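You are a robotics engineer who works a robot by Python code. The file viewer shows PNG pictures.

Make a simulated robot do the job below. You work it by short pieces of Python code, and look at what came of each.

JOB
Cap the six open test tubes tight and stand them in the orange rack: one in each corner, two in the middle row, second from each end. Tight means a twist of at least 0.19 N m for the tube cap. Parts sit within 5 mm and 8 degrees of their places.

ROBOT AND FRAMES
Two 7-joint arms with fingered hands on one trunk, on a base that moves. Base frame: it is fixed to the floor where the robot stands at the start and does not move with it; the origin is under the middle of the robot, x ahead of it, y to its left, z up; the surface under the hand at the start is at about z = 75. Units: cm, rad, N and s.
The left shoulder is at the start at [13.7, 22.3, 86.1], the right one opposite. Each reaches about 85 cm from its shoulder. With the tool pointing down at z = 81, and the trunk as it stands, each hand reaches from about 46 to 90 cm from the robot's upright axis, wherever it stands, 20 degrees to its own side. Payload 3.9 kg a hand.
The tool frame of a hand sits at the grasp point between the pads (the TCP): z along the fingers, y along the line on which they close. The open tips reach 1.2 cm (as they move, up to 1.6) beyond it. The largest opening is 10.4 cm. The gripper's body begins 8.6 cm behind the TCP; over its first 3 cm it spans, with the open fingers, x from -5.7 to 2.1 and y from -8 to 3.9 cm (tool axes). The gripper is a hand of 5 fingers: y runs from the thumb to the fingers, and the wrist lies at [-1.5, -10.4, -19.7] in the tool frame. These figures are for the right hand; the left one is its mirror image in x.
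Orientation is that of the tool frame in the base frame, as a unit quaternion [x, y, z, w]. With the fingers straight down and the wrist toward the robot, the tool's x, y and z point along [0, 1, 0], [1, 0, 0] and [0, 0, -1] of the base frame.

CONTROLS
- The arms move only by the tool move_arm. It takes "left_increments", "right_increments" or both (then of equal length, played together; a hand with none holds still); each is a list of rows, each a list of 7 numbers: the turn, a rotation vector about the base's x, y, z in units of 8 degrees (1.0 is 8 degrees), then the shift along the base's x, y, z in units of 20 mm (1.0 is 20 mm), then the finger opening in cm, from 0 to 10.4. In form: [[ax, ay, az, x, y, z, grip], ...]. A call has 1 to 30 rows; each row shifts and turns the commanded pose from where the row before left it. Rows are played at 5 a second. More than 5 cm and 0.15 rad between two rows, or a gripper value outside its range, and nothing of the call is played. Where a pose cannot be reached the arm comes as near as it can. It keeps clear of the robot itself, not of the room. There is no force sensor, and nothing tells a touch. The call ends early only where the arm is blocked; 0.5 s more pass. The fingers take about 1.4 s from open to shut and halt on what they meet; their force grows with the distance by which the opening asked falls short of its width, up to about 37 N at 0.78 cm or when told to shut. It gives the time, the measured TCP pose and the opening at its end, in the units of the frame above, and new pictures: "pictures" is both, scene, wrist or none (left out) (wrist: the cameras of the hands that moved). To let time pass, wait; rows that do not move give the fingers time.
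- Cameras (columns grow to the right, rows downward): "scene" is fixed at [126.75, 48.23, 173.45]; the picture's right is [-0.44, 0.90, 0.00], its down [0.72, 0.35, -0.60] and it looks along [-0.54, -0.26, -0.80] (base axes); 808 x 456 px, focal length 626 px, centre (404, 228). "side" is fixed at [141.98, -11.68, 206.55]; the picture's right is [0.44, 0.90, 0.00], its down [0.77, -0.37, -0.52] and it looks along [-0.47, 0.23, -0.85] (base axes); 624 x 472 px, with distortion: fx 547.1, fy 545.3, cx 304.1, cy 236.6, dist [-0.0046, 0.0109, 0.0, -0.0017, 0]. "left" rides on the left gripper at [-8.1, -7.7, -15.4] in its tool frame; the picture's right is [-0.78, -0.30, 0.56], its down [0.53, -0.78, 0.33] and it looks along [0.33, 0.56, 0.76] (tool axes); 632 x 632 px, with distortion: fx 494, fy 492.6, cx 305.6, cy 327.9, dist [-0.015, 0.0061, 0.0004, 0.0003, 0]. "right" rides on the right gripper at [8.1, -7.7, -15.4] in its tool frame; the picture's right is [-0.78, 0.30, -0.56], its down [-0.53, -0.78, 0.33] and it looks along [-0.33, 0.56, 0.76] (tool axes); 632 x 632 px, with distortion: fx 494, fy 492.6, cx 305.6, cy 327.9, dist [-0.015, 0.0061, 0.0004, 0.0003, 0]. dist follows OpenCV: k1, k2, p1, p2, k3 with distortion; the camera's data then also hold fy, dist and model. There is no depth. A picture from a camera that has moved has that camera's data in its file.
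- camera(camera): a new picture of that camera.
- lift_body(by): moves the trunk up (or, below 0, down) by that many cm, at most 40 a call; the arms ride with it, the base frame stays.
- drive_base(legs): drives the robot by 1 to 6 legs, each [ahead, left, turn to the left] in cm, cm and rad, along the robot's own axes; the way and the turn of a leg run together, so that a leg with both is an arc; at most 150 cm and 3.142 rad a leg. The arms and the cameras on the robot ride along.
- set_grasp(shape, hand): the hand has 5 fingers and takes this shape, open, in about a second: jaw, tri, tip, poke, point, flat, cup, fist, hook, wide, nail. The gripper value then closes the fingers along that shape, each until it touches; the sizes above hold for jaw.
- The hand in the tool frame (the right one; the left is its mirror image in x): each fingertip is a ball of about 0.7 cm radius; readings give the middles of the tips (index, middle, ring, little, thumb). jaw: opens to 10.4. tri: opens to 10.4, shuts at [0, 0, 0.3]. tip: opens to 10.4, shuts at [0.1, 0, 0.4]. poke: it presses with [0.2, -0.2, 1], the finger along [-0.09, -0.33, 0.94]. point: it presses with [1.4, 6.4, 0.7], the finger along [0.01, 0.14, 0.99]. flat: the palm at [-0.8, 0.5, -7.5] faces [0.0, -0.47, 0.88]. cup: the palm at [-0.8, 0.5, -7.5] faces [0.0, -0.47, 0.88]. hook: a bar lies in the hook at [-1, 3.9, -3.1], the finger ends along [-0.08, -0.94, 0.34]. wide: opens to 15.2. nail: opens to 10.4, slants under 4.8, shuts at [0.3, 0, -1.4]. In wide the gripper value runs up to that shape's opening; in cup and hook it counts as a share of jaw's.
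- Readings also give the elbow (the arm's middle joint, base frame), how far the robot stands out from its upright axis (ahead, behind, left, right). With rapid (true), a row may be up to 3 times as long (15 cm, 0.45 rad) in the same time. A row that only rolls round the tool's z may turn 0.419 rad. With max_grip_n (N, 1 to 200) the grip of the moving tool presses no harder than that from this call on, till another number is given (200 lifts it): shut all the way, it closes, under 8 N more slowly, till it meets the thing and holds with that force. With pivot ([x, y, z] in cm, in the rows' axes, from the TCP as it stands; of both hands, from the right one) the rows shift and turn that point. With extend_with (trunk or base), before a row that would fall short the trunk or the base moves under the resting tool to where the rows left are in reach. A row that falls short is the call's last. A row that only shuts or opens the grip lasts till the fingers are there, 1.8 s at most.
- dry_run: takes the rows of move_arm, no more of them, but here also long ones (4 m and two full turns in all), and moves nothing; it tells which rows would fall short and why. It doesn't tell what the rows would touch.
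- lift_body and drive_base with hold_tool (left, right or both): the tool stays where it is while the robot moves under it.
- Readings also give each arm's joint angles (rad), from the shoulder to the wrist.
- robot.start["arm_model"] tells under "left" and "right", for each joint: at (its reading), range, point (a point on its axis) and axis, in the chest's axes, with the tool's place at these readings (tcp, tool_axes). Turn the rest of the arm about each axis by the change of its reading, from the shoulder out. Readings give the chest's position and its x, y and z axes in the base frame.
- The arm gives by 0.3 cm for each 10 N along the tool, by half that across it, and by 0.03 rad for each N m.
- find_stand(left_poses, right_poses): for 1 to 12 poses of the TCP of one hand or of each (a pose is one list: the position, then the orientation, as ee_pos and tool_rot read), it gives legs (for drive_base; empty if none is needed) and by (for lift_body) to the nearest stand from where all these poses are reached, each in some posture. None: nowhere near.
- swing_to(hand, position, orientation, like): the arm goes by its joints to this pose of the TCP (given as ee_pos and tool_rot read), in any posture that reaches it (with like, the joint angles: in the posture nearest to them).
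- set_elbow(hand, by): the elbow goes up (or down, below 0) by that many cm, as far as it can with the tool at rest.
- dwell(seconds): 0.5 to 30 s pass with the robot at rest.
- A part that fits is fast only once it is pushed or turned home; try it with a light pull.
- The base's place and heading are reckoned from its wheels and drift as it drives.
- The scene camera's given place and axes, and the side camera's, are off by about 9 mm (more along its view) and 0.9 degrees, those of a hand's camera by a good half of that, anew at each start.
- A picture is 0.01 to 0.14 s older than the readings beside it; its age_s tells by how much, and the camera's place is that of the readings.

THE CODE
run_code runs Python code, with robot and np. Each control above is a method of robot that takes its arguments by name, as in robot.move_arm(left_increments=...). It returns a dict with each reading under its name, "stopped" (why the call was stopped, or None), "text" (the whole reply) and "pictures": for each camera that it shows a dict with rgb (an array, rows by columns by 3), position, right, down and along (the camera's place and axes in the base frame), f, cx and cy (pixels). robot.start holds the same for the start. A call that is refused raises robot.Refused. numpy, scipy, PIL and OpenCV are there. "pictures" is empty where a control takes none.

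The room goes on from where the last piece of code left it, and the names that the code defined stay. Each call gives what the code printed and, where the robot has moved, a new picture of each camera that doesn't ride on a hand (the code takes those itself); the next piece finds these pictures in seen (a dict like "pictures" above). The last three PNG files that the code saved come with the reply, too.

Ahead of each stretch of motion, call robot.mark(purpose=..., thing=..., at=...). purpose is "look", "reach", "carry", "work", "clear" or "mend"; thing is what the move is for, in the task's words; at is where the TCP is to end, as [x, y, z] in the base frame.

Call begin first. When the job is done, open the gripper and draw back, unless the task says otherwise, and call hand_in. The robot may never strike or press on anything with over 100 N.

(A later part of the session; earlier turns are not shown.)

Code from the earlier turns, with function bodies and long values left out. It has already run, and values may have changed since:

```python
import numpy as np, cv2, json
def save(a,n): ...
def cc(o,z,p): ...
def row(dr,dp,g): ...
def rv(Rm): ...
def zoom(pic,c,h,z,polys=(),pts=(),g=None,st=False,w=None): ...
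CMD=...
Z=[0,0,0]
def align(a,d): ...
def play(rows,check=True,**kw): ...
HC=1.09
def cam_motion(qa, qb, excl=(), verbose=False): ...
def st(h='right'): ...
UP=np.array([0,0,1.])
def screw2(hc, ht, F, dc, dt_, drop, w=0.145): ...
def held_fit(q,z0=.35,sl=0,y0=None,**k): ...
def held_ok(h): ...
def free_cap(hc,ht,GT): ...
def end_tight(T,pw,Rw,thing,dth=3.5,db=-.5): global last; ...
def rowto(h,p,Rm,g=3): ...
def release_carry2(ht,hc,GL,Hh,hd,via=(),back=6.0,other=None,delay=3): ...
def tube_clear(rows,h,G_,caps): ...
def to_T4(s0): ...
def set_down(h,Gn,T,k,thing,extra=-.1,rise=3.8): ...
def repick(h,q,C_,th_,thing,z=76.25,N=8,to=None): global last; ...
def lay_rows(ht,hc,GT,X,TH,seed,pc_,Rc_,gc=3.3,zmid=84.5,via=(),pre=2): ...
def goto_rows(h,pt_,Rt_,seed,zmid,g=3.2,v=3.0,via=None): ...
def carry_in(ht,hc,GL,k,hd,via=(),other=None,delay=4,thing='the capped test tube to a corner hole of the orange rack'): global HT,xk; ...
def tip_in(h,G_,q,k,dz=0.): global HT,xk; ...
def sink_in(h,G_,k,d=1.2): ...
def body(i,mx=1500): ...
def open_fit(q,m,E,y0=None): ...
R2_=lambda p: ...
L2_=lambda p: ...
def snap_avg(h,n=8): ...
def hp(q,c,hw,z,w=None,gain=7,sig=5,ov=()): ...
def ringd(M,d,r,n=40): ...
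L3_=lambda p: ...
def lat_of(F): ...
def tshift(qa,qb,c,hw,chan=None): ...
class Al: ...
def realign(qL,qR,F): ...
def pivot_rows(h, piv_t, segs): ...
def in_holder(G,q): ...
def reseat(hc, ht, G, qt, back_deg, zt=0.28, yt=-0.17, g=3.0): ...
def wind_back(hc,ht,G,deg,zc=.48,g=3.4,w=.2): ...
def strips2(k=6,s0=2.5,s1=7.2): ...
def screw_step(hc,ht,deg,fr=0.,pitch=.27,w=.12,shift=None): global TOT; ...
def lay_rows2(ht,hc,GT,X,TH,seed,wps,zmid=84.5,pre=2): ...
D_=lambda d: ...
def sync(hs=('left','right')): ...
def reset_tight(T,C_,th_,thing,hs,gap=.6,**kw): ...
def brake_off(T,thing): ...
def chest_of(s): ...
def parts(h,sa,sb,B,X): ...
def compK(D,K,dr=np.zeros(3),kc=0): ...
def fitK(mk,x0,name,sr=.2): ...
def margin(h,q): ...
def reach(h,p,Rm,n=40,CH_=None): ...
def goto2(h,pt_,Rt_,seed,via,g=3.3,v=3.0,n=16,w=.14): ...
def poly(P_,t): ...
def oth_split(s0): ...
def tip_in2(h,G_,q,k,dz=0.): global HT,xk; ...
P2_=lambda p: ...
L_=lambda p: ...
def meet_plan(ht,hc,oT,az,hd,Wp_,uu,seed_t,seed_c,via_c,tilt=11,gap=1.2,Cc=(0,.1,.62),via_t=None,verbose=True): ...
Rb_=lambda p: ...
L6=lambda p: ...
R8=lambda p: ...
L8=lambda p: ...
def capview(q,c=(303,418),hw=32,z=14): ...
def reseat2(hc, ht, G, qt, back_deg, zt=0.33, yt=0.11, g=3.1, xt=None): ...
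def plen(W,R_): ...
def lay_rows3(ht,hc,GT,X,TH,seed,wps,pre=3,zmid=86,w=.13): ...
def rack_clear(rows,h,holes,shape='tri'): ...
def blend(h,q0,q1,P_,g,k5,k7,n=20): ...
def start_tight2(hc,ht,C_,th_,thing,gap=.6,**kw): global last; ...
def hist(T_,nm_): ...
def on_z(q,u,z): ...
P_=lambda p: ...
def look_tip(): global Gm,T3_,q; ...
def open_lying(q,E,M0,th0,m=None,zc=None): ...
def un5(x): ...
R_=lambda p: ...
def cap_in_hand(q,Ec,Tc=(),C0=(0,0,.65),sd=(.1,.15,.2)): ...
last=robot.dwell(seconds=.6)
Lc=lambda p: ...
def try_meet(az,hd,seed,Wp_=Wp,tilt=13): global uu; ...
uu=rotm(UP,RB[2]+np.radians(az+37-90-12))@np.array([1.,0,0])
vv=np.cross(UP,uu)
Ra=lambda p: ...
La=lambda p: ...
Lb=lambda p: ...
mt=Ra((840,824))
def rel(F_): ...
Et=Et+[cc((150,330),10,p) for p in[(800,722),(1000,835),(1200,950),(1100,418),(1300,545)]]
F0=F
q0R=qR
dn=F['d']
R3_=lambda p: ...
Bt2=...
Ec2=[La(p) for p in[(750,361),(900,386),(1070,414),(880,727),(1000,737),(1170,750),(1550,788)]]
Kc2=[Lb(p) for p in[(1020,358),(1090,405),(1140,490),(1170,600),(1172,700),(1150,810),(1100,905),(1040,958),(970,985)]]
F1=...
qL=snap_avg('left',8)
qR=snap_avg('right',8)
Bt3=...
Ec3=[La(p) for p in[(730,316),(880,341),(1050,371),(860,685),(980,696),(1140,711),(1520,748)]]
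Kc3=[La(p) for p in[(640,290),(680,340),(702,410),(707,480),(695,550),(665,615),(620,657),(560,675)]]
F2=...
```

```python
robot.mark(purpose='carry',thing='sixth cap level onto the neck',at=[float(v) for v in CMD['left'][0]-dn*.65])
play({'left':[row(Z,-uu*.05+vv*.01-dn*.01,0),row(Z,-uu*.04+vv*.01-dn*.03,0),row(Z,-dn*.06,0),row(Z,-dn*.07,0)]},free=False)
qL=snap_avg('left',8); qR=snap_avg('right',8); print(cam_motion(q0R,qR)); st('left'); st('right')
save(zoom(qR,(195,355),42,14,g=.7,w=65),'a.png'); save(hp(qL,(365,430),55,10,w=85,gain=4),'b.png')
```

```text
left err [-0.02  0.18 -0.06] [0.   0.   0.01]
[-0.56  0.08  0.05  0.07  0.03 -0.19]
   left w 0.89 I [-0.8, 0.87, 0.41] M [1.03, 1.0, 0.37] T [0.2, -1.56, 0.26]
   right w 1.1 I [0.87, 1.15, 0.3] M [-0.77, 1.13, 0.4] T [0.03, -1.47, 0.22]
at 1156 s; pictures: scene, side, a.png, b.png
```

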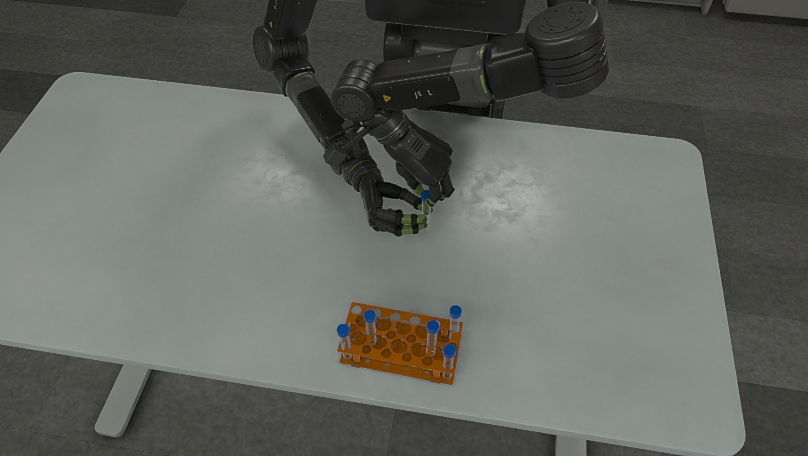

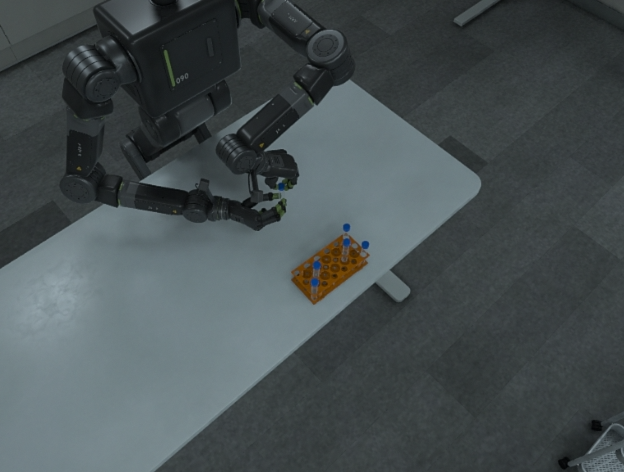

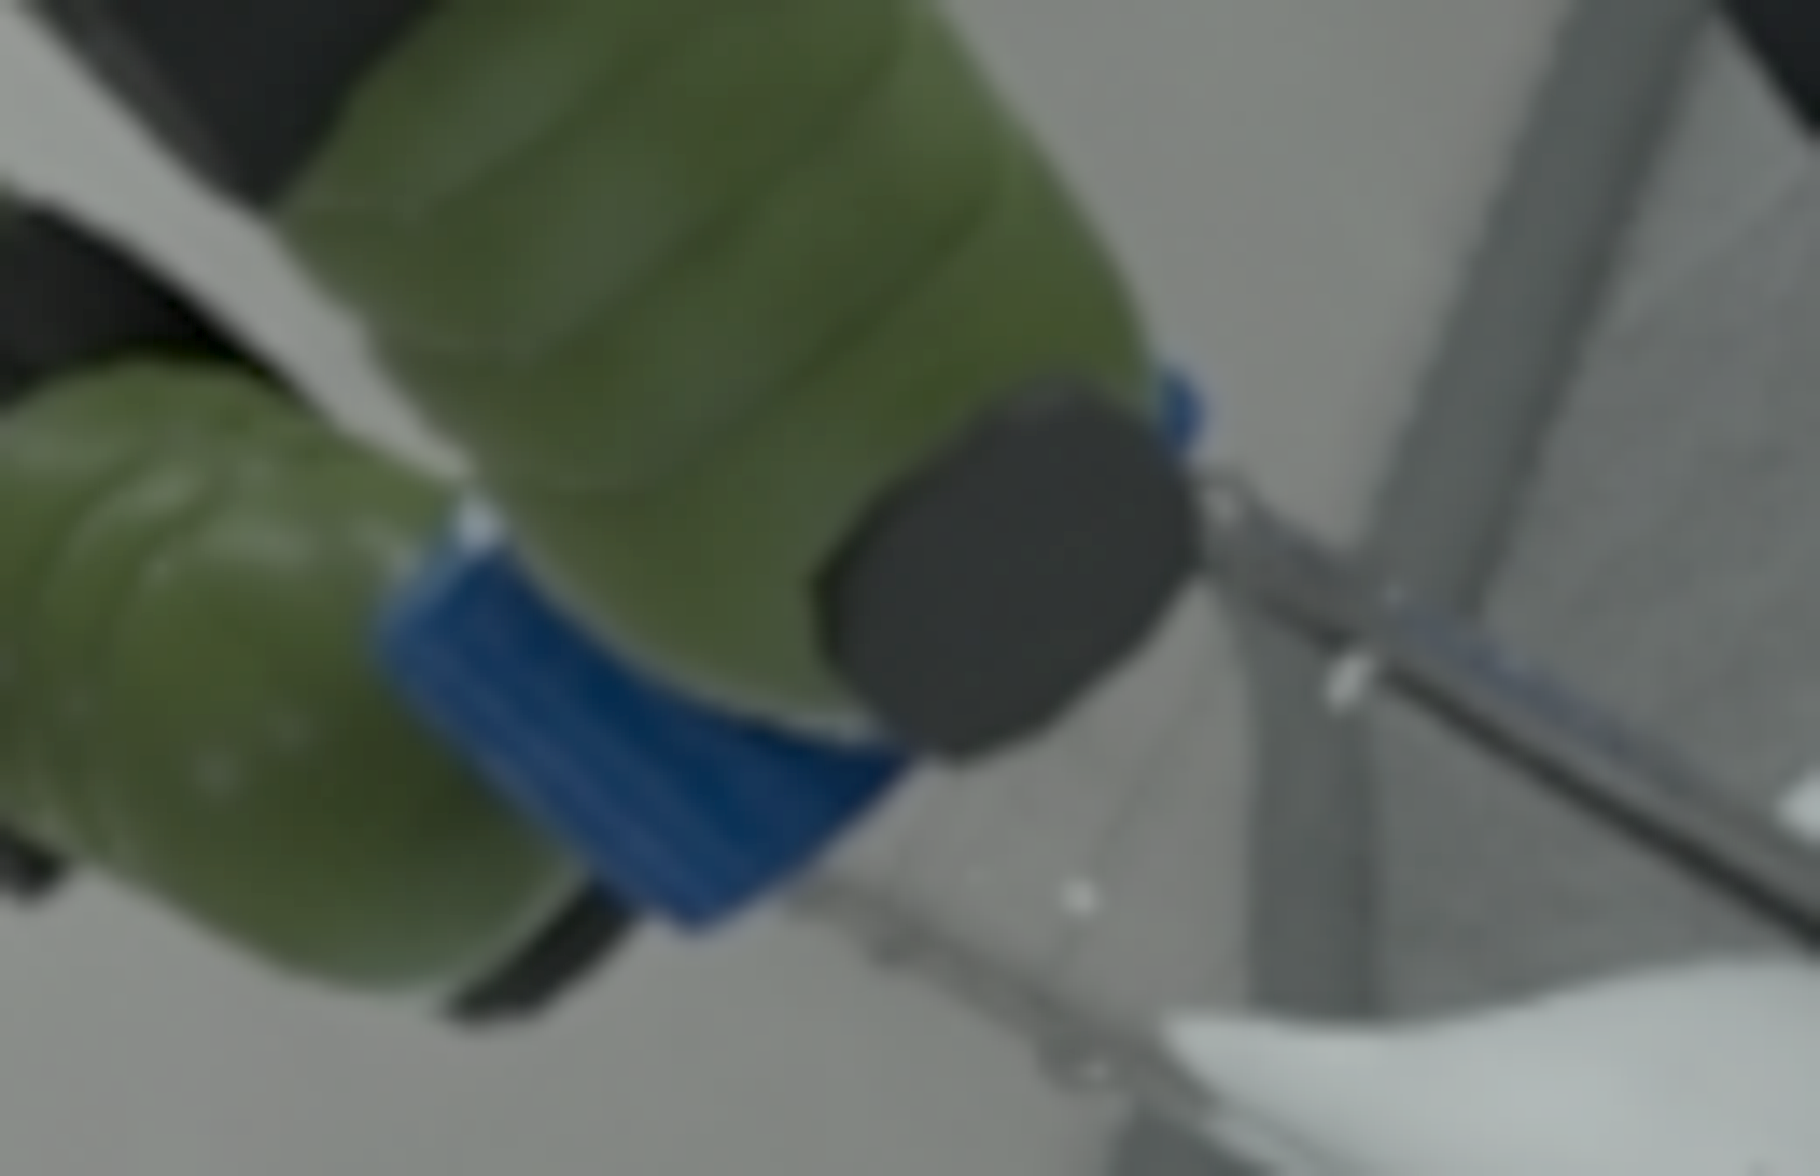

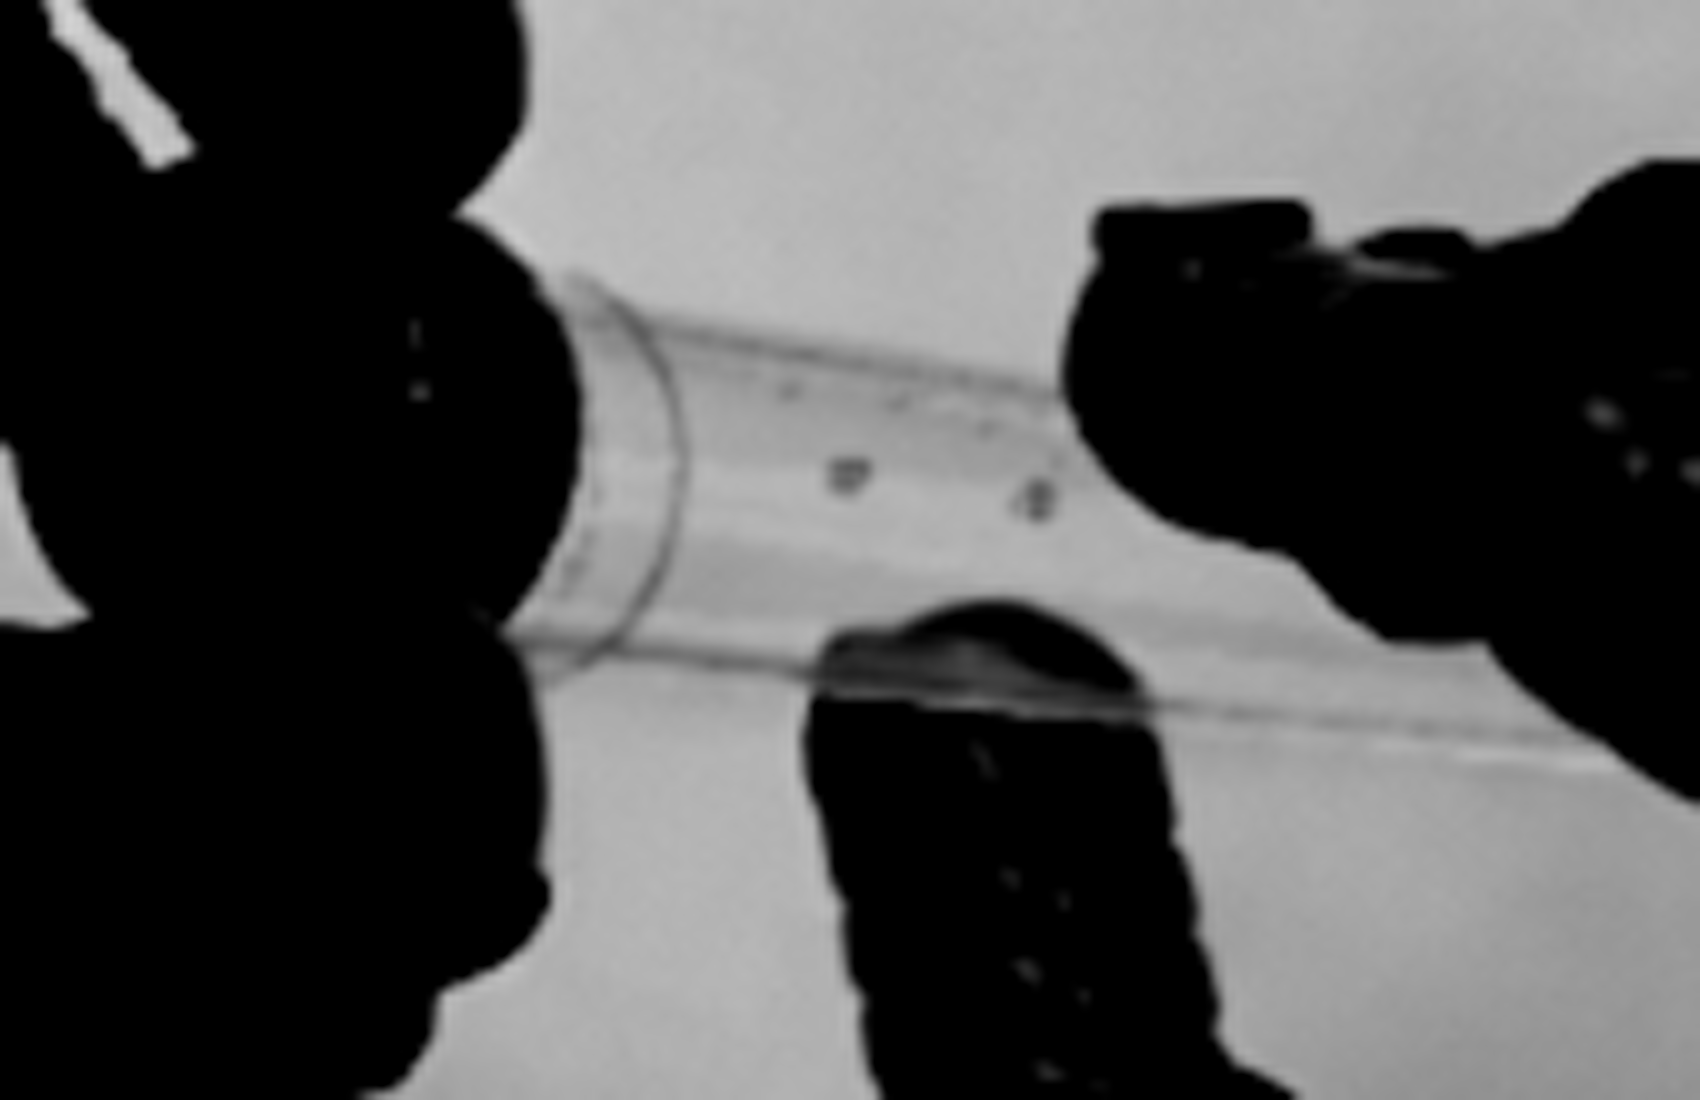

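```python
q1L=qL; q1R=qR; RIM=F2['Cc']+[0,0,HC/2]
lv=rv(align(F2['a'],F2['d'])); print(np.degrees(lv))
rows=pivot_rows('left',RIM,[(lv*f,-dn*z_+uu*u_) for f,z_,u_ in((.08,.06,0),(.16,.06,0),(.2,.06,0),(.2,.06,.01),(.2,.06,.01),(.16,.08,.01))])
play(rows,free=False)
qL=snap_avg('left',8); qR=snap_avg('right',8); print(cam_motion(q1R,qR)); st('left'); st('right'); print(last['left_joint angles'])
save(zoom(qR,(215,370),55,10,g=.7,w=85),'a.png'); save(hp(qL,(365,440),55,10,w=85,gain=4),'b.png')
```

```text
[ -1.96 -12.97  -0.08]
   left err [-0.12 -0.04 -0.02] [0. 0. 0.]
[ 0.03  0.18 -0.02 -0.24  0.1  -0.32]
   left w 0.82 I [-0.93, 0.9, 0.41] M [1.03, 1.0, 0.37] T [0.2, -1.56, 0.26]
   right w 1.11 I [0.87, 1.15, 0.3] M [-0.77, 1.13, 0.4] T [0.03, -1.47, 0.22]
[1.73, -0.009, -1.993, 1.827, 1.468, -1.782, 2.967]
at 1157 s; pictures: scene, side, a.png, b.png
```

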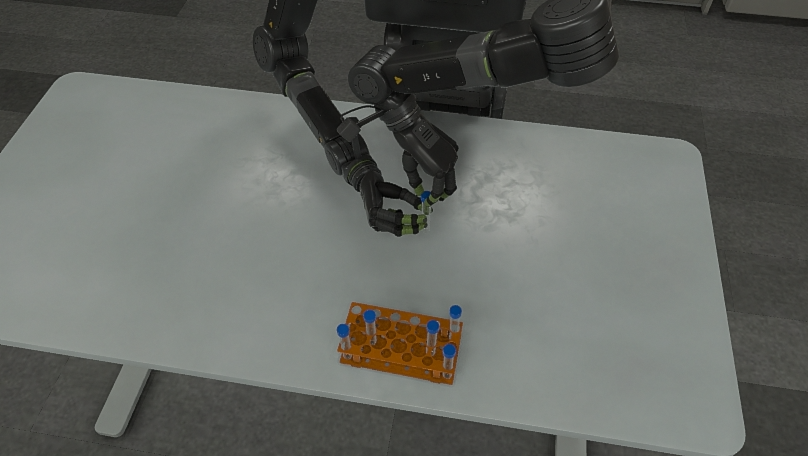

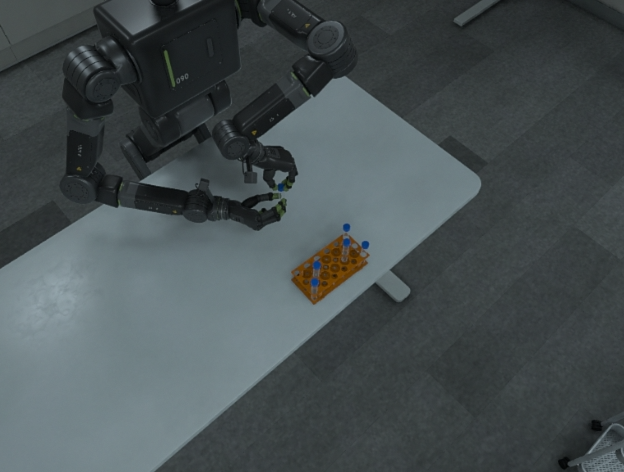

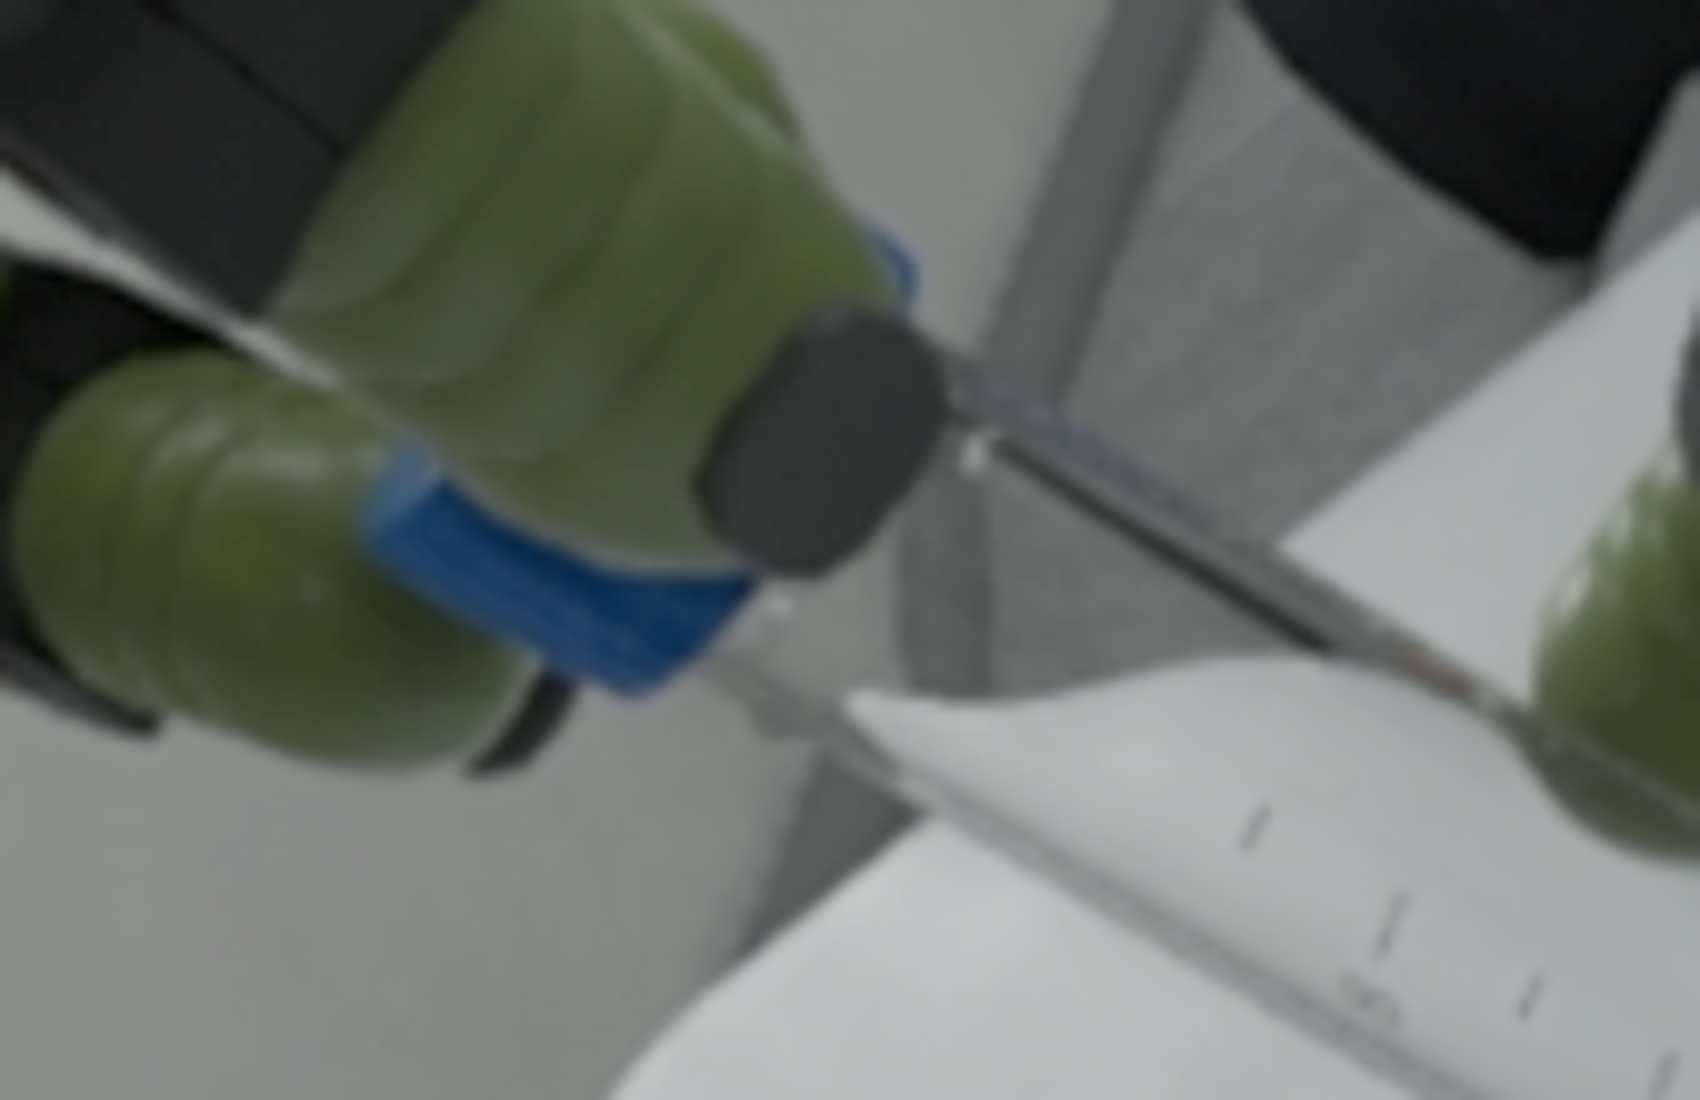

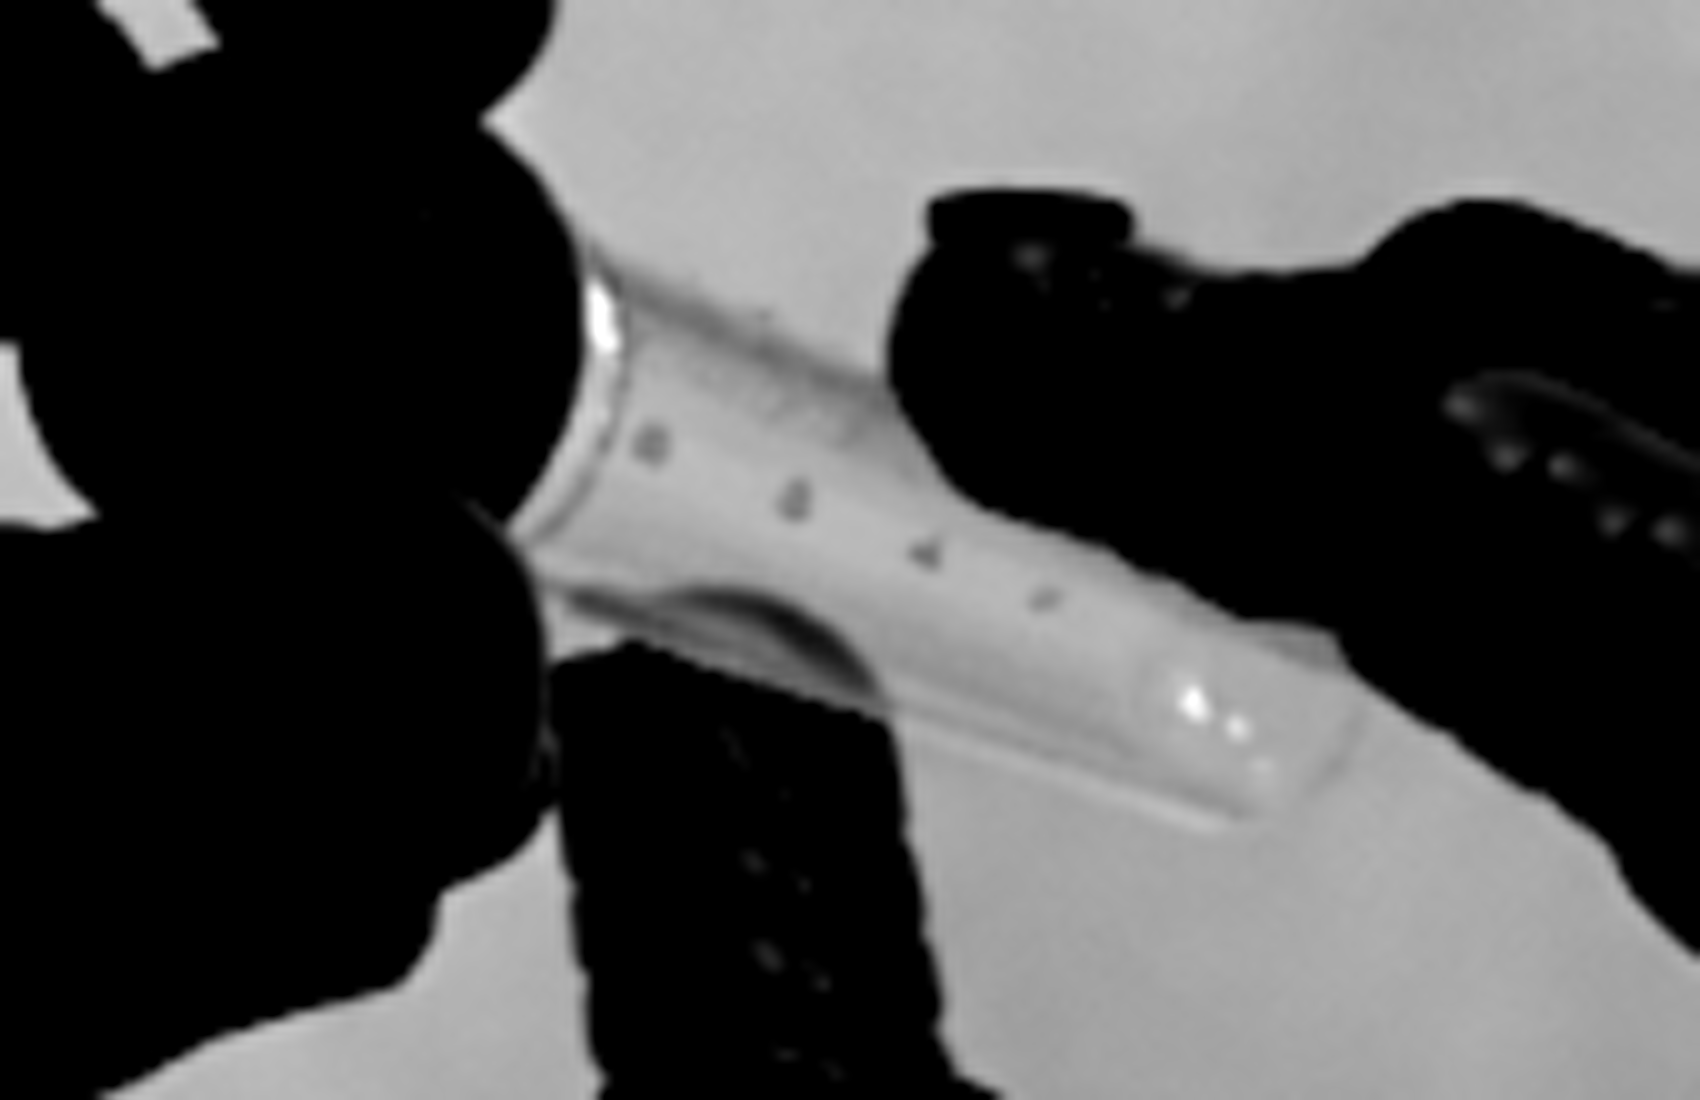

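```python
R4=lambda p:cc((130,315),10,p); L4=lambda p:cc((280,385),10,p)
Bt4=[R4(p) for p in[(360,535),(450,603),(540,657),(625,697),(660,685),(720,635),(765,580),(920,275),(900,242),(870,218),(375,480),(400,440)]]
Et4=[R4(p) for p in[(1000,368),(1270,545),(1500,690),(950,825),(1150,942),(1380,1075)]]
Ec4=[L4(p) for p in[(680,293),(780,335),(870,372),(660,648),(780,688),(880,718),(1100,800)]]
Kc4=[L4(p) for p in[(628,320),(626,380),(608,445),(578,500),(540,540)]]
F3=pair4(qR,qL,mt+np.array([.9,-2.2]),Et4,Ec4,M0=F2['M'],d0=F2['d'],dprior=.03,Cc0=F2['Cc'],cprior=.05,Bt=Bt4,aprior=.05,Mp=(.1,.15,.15),r0=.74,rs=.02,Kc=Kc4,ks=(1.09,.81)); r_=rel(F3)
```

```text
mouth [63.66 21.86 91.67] d [-0. -0.  1.] | in hand [ 5.19 -0.14  0.47] [ 1.  0. -0.] 
cap [63.67 21.87 91.71] a [-0.01 -0.    1.  ] [0.02 0.03] | in hand [ 0.08 -0.03  0.75] [-0.01  0.02 -1.  ] 
offset [ 0.04 -0.1  -0.06 -0.   -0.    0.    0.12 -0.2   0.75  1.09  0.81] rel sd [0.02 0.03 0.03] cost 10.5/97
rim gap -0.51 lateral [0.01 0.01 0.  ] tilt deg 0.6
u 0.011 v 0.008 gap -0.509 tilt u,v -0.6 -0.1 d u,v -0.001 -0.004
at 1157 s; pictures: a.png
```

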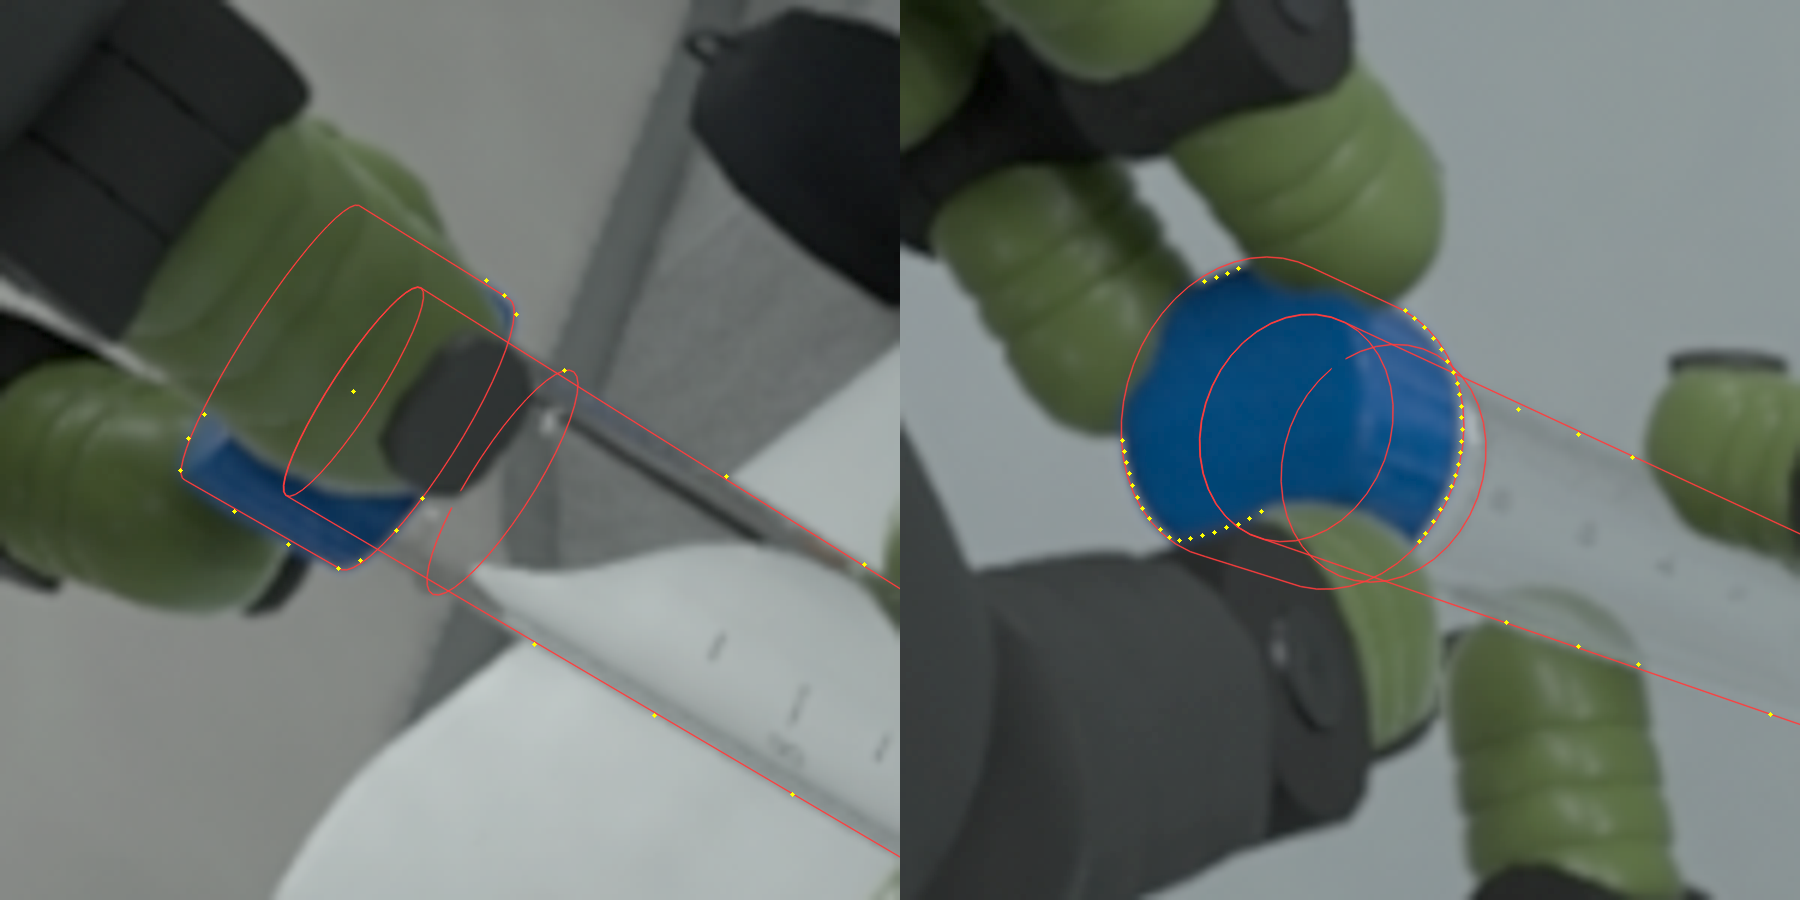

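```python
F=dict(F3); F['d']=np.array([0,0,1.]); q2L=qL; q2R=qR
robot.mark(purpose='work',thing='start the sixth cap on the thread',at=[float(v) for v in CMD['left'][0]-UP*.2])
r=screw2('left','right',F,30,0,.05,w=.09)
play({'left':[row(Z,-UP*.08,0),row(Z,-UP*.08,0)]+r['left']},free=False); TOT=30
qL=snap_avg('left',8); qR=snap_avg('right',8); print(cam_motion(q2R,qR)); st('left'); st('right')
save(np.vstack([zoom(q2R,(245,395),55,8,g=.7,w=115),zoom(qR,(245,395),55,8,g=.7,w=115)]),'a.png'); save(hp(qL,(365,440),55,10,w=85,gain=4),'b.png')
```

```text
left err [-0.04  0.17  0.1 ] [ 0.01 -0.    0.01]
[-0.42  0.52 -0.45  0.23  0.31 -0.2 ]
   left w 0.83 I [-0.87, 0.92, 0.37] M [0.97, 0.87, 0.28] T [-0.03, -1.65, 0.26]
   right w 1.15 I [0.87, 1.15, 0.3] M [-0.77, 1.13, 0.4] T [0.03, -1.47, 0.22]
at 1160 s; pictures: scene, side, a.png, b.png
```

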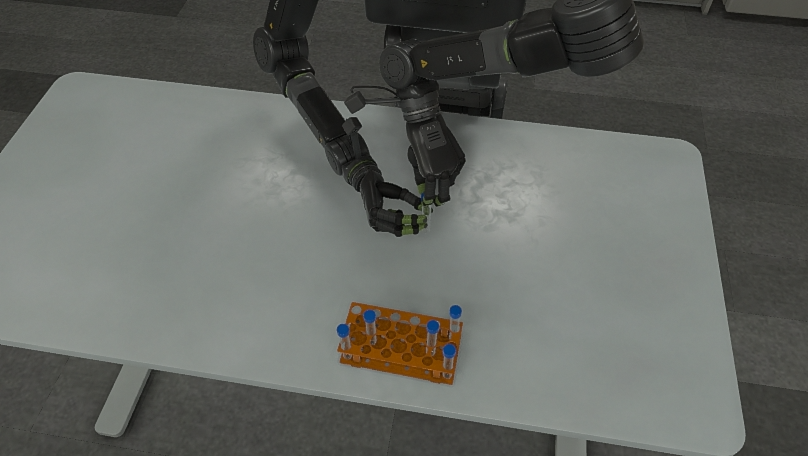

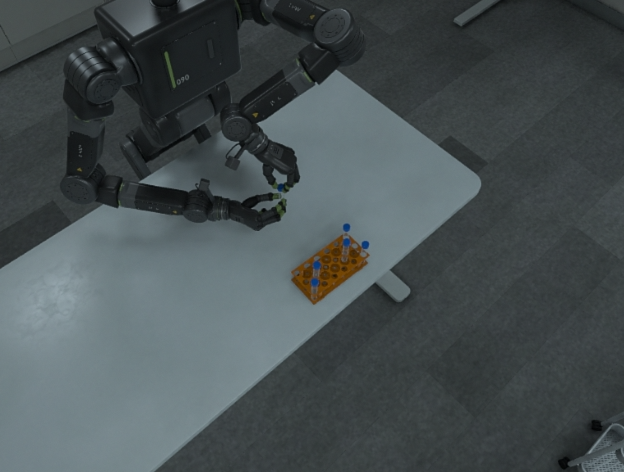

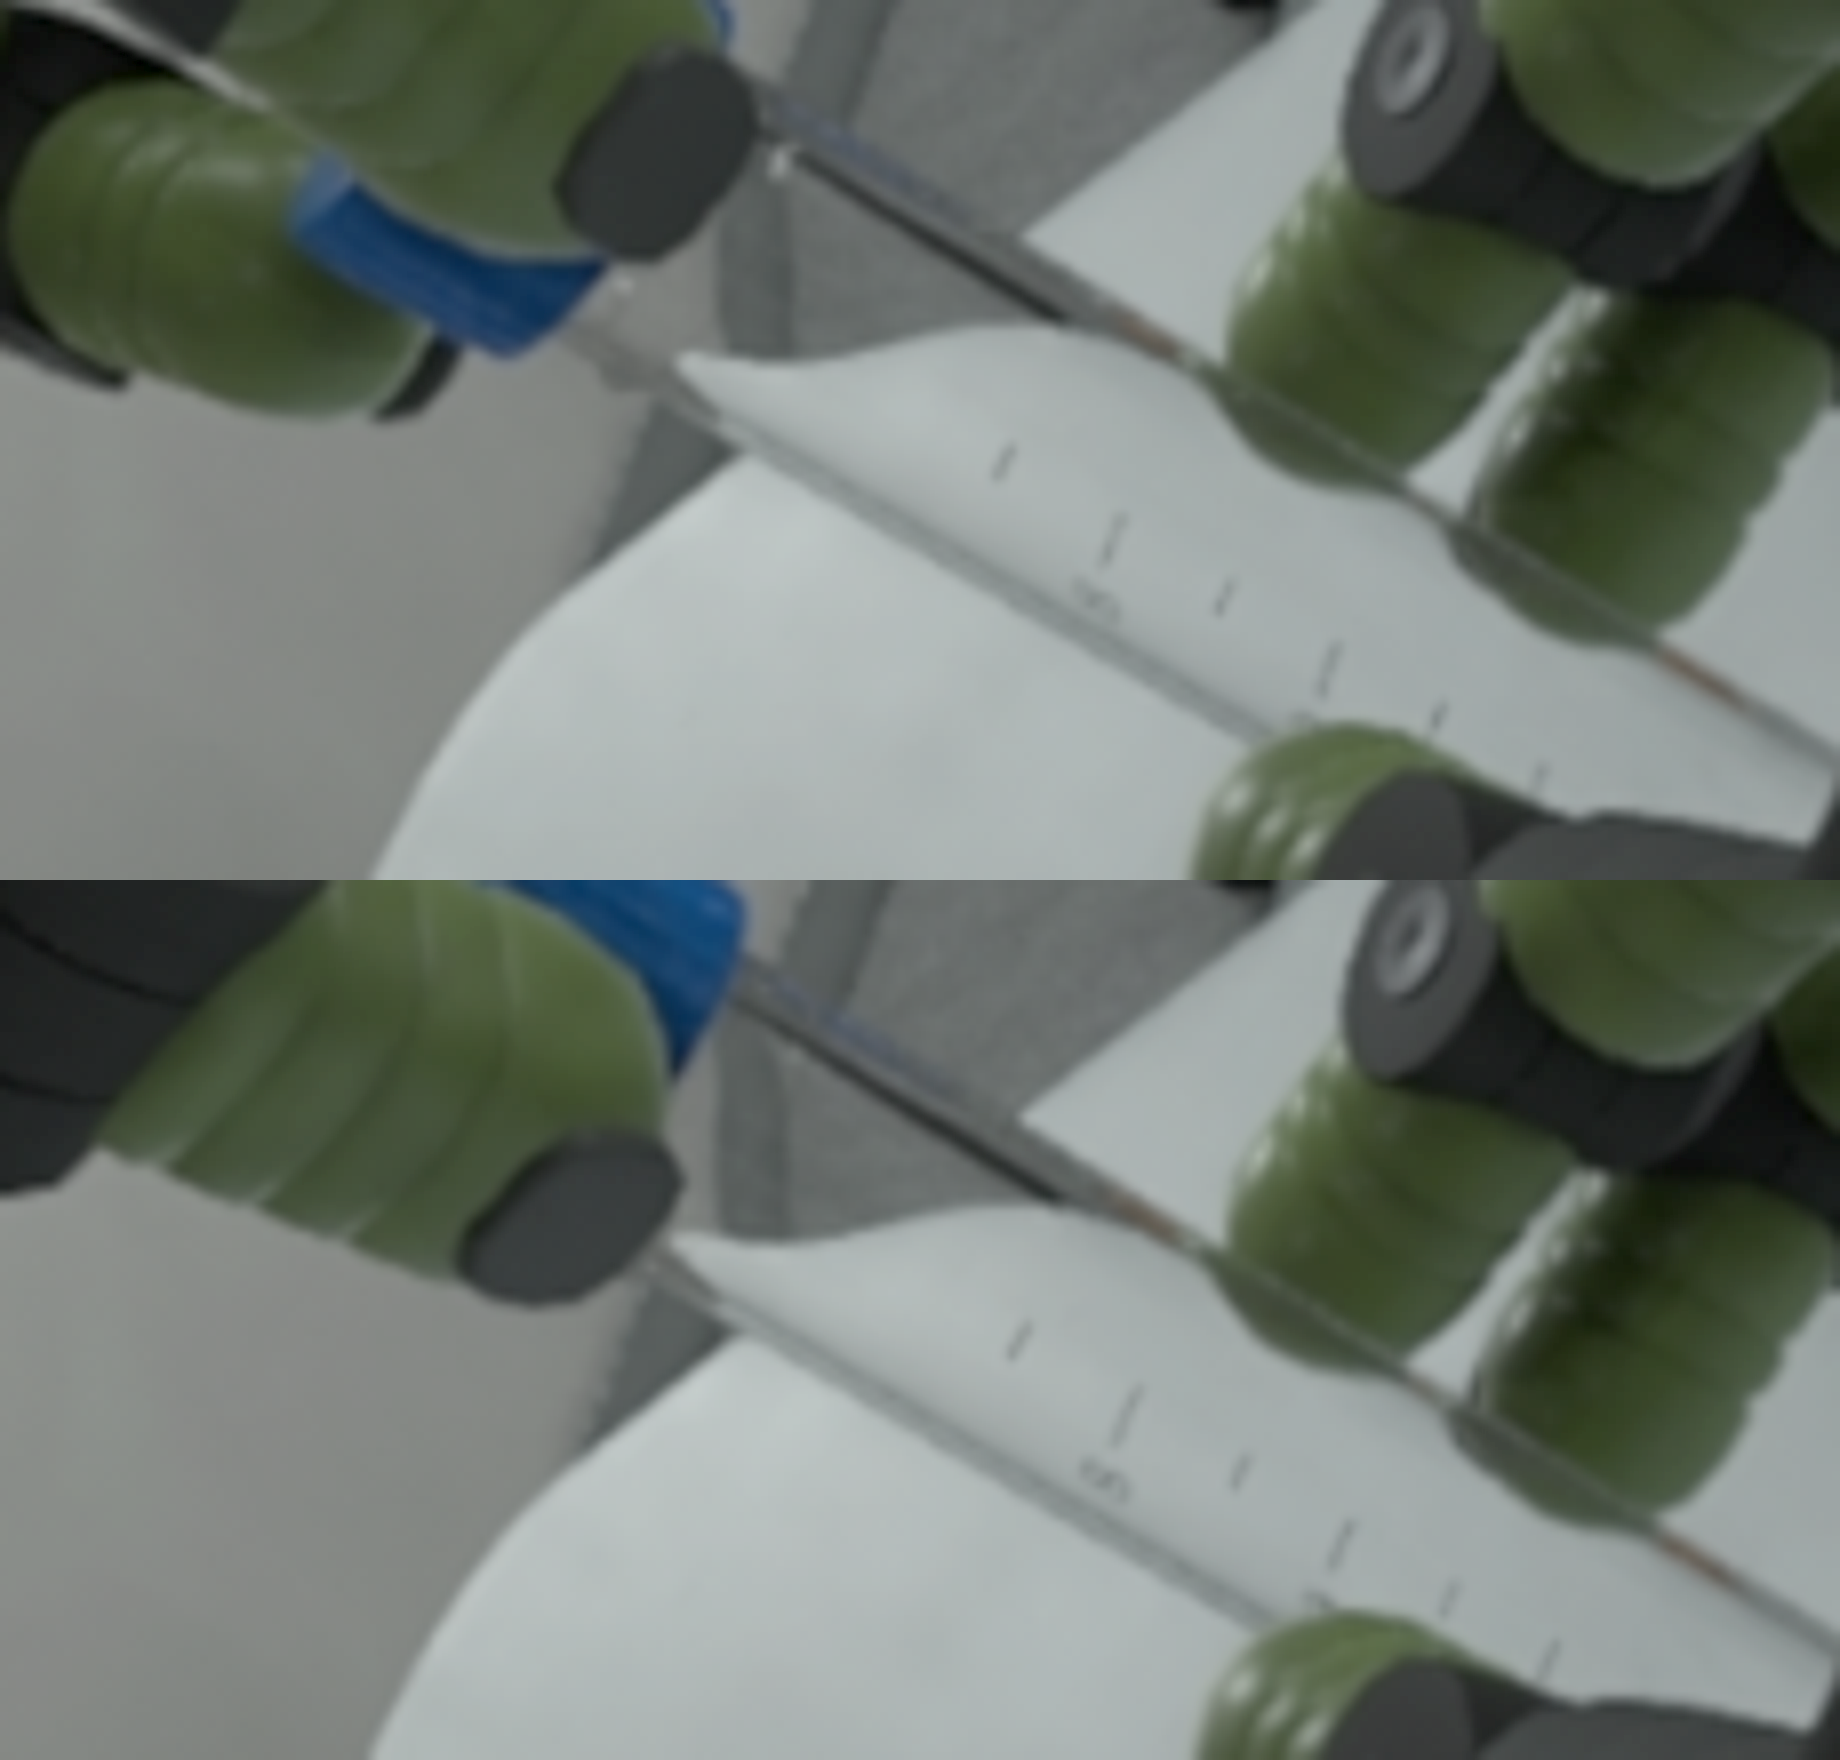

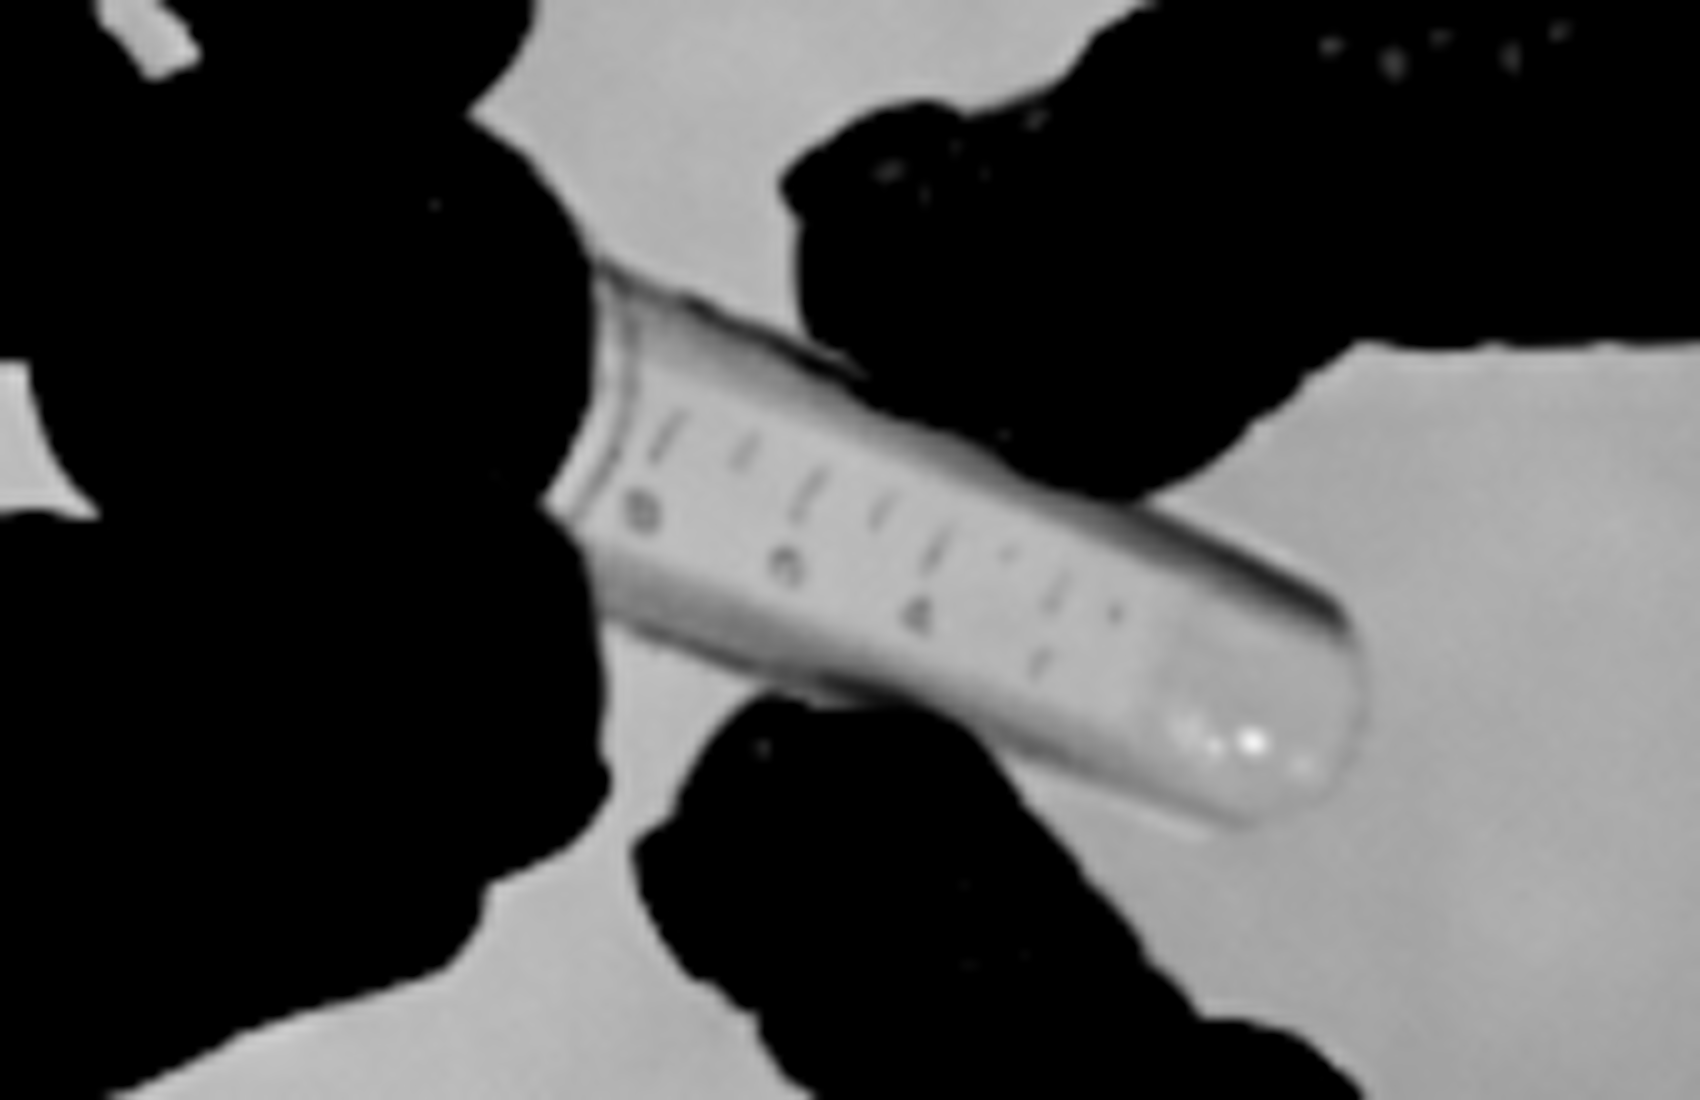

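```python
o=held_fit(qR,z0=.45); print(o['z'],o['sl'],o['y0'],o['n']); QH=[qR]; HO=[o]
F['Cc']=np.array([.02,-.05,.72])
robot.mark(purpose='work',thing='screw the sixth cap on',at=[float(v) for v in CMD['left'][0]])
q=screw_step('left','right',65,w=.12,pitch=.2,shift=-CMD['right'][1][:,2]*.1); st('left'); st('right')
qL=snap_avg('left',3)
save(np.vstack([zoom(QH[-2],(245,385),55,8,g=.7,w=115),zoom(q,(245,385),55,8,g=.7,w=115)]),'a.png'); save(zoom(qL,(365,440),55,8,w=85,g=.7),'b.png')
```

```text
0.41505972404142505 0.023356362374934877 -0.16500000000000004 17
   left err [0.03 0.12 0.16] [-0.   -0.    0.01]
95 z 0.54 slope 0.03 tips [[1.15, 0.3], [1.16, 0.35], [-1.47, 0.22]] q [0.607, -0.962, 1.761]
   left w 0.76 I [-0.87, 0.92, 0.37] M [0.98, 0.91, 0.42] T [0.11, -1.52, 0.24]
   right w 1.16 I [0.87, 1.15, 0.3] M [-0.94, 1.16, 0.35] T [0.03, -1.47, 0.22]
at 1162 s; pictures: scene, side, a.png, b.png
```

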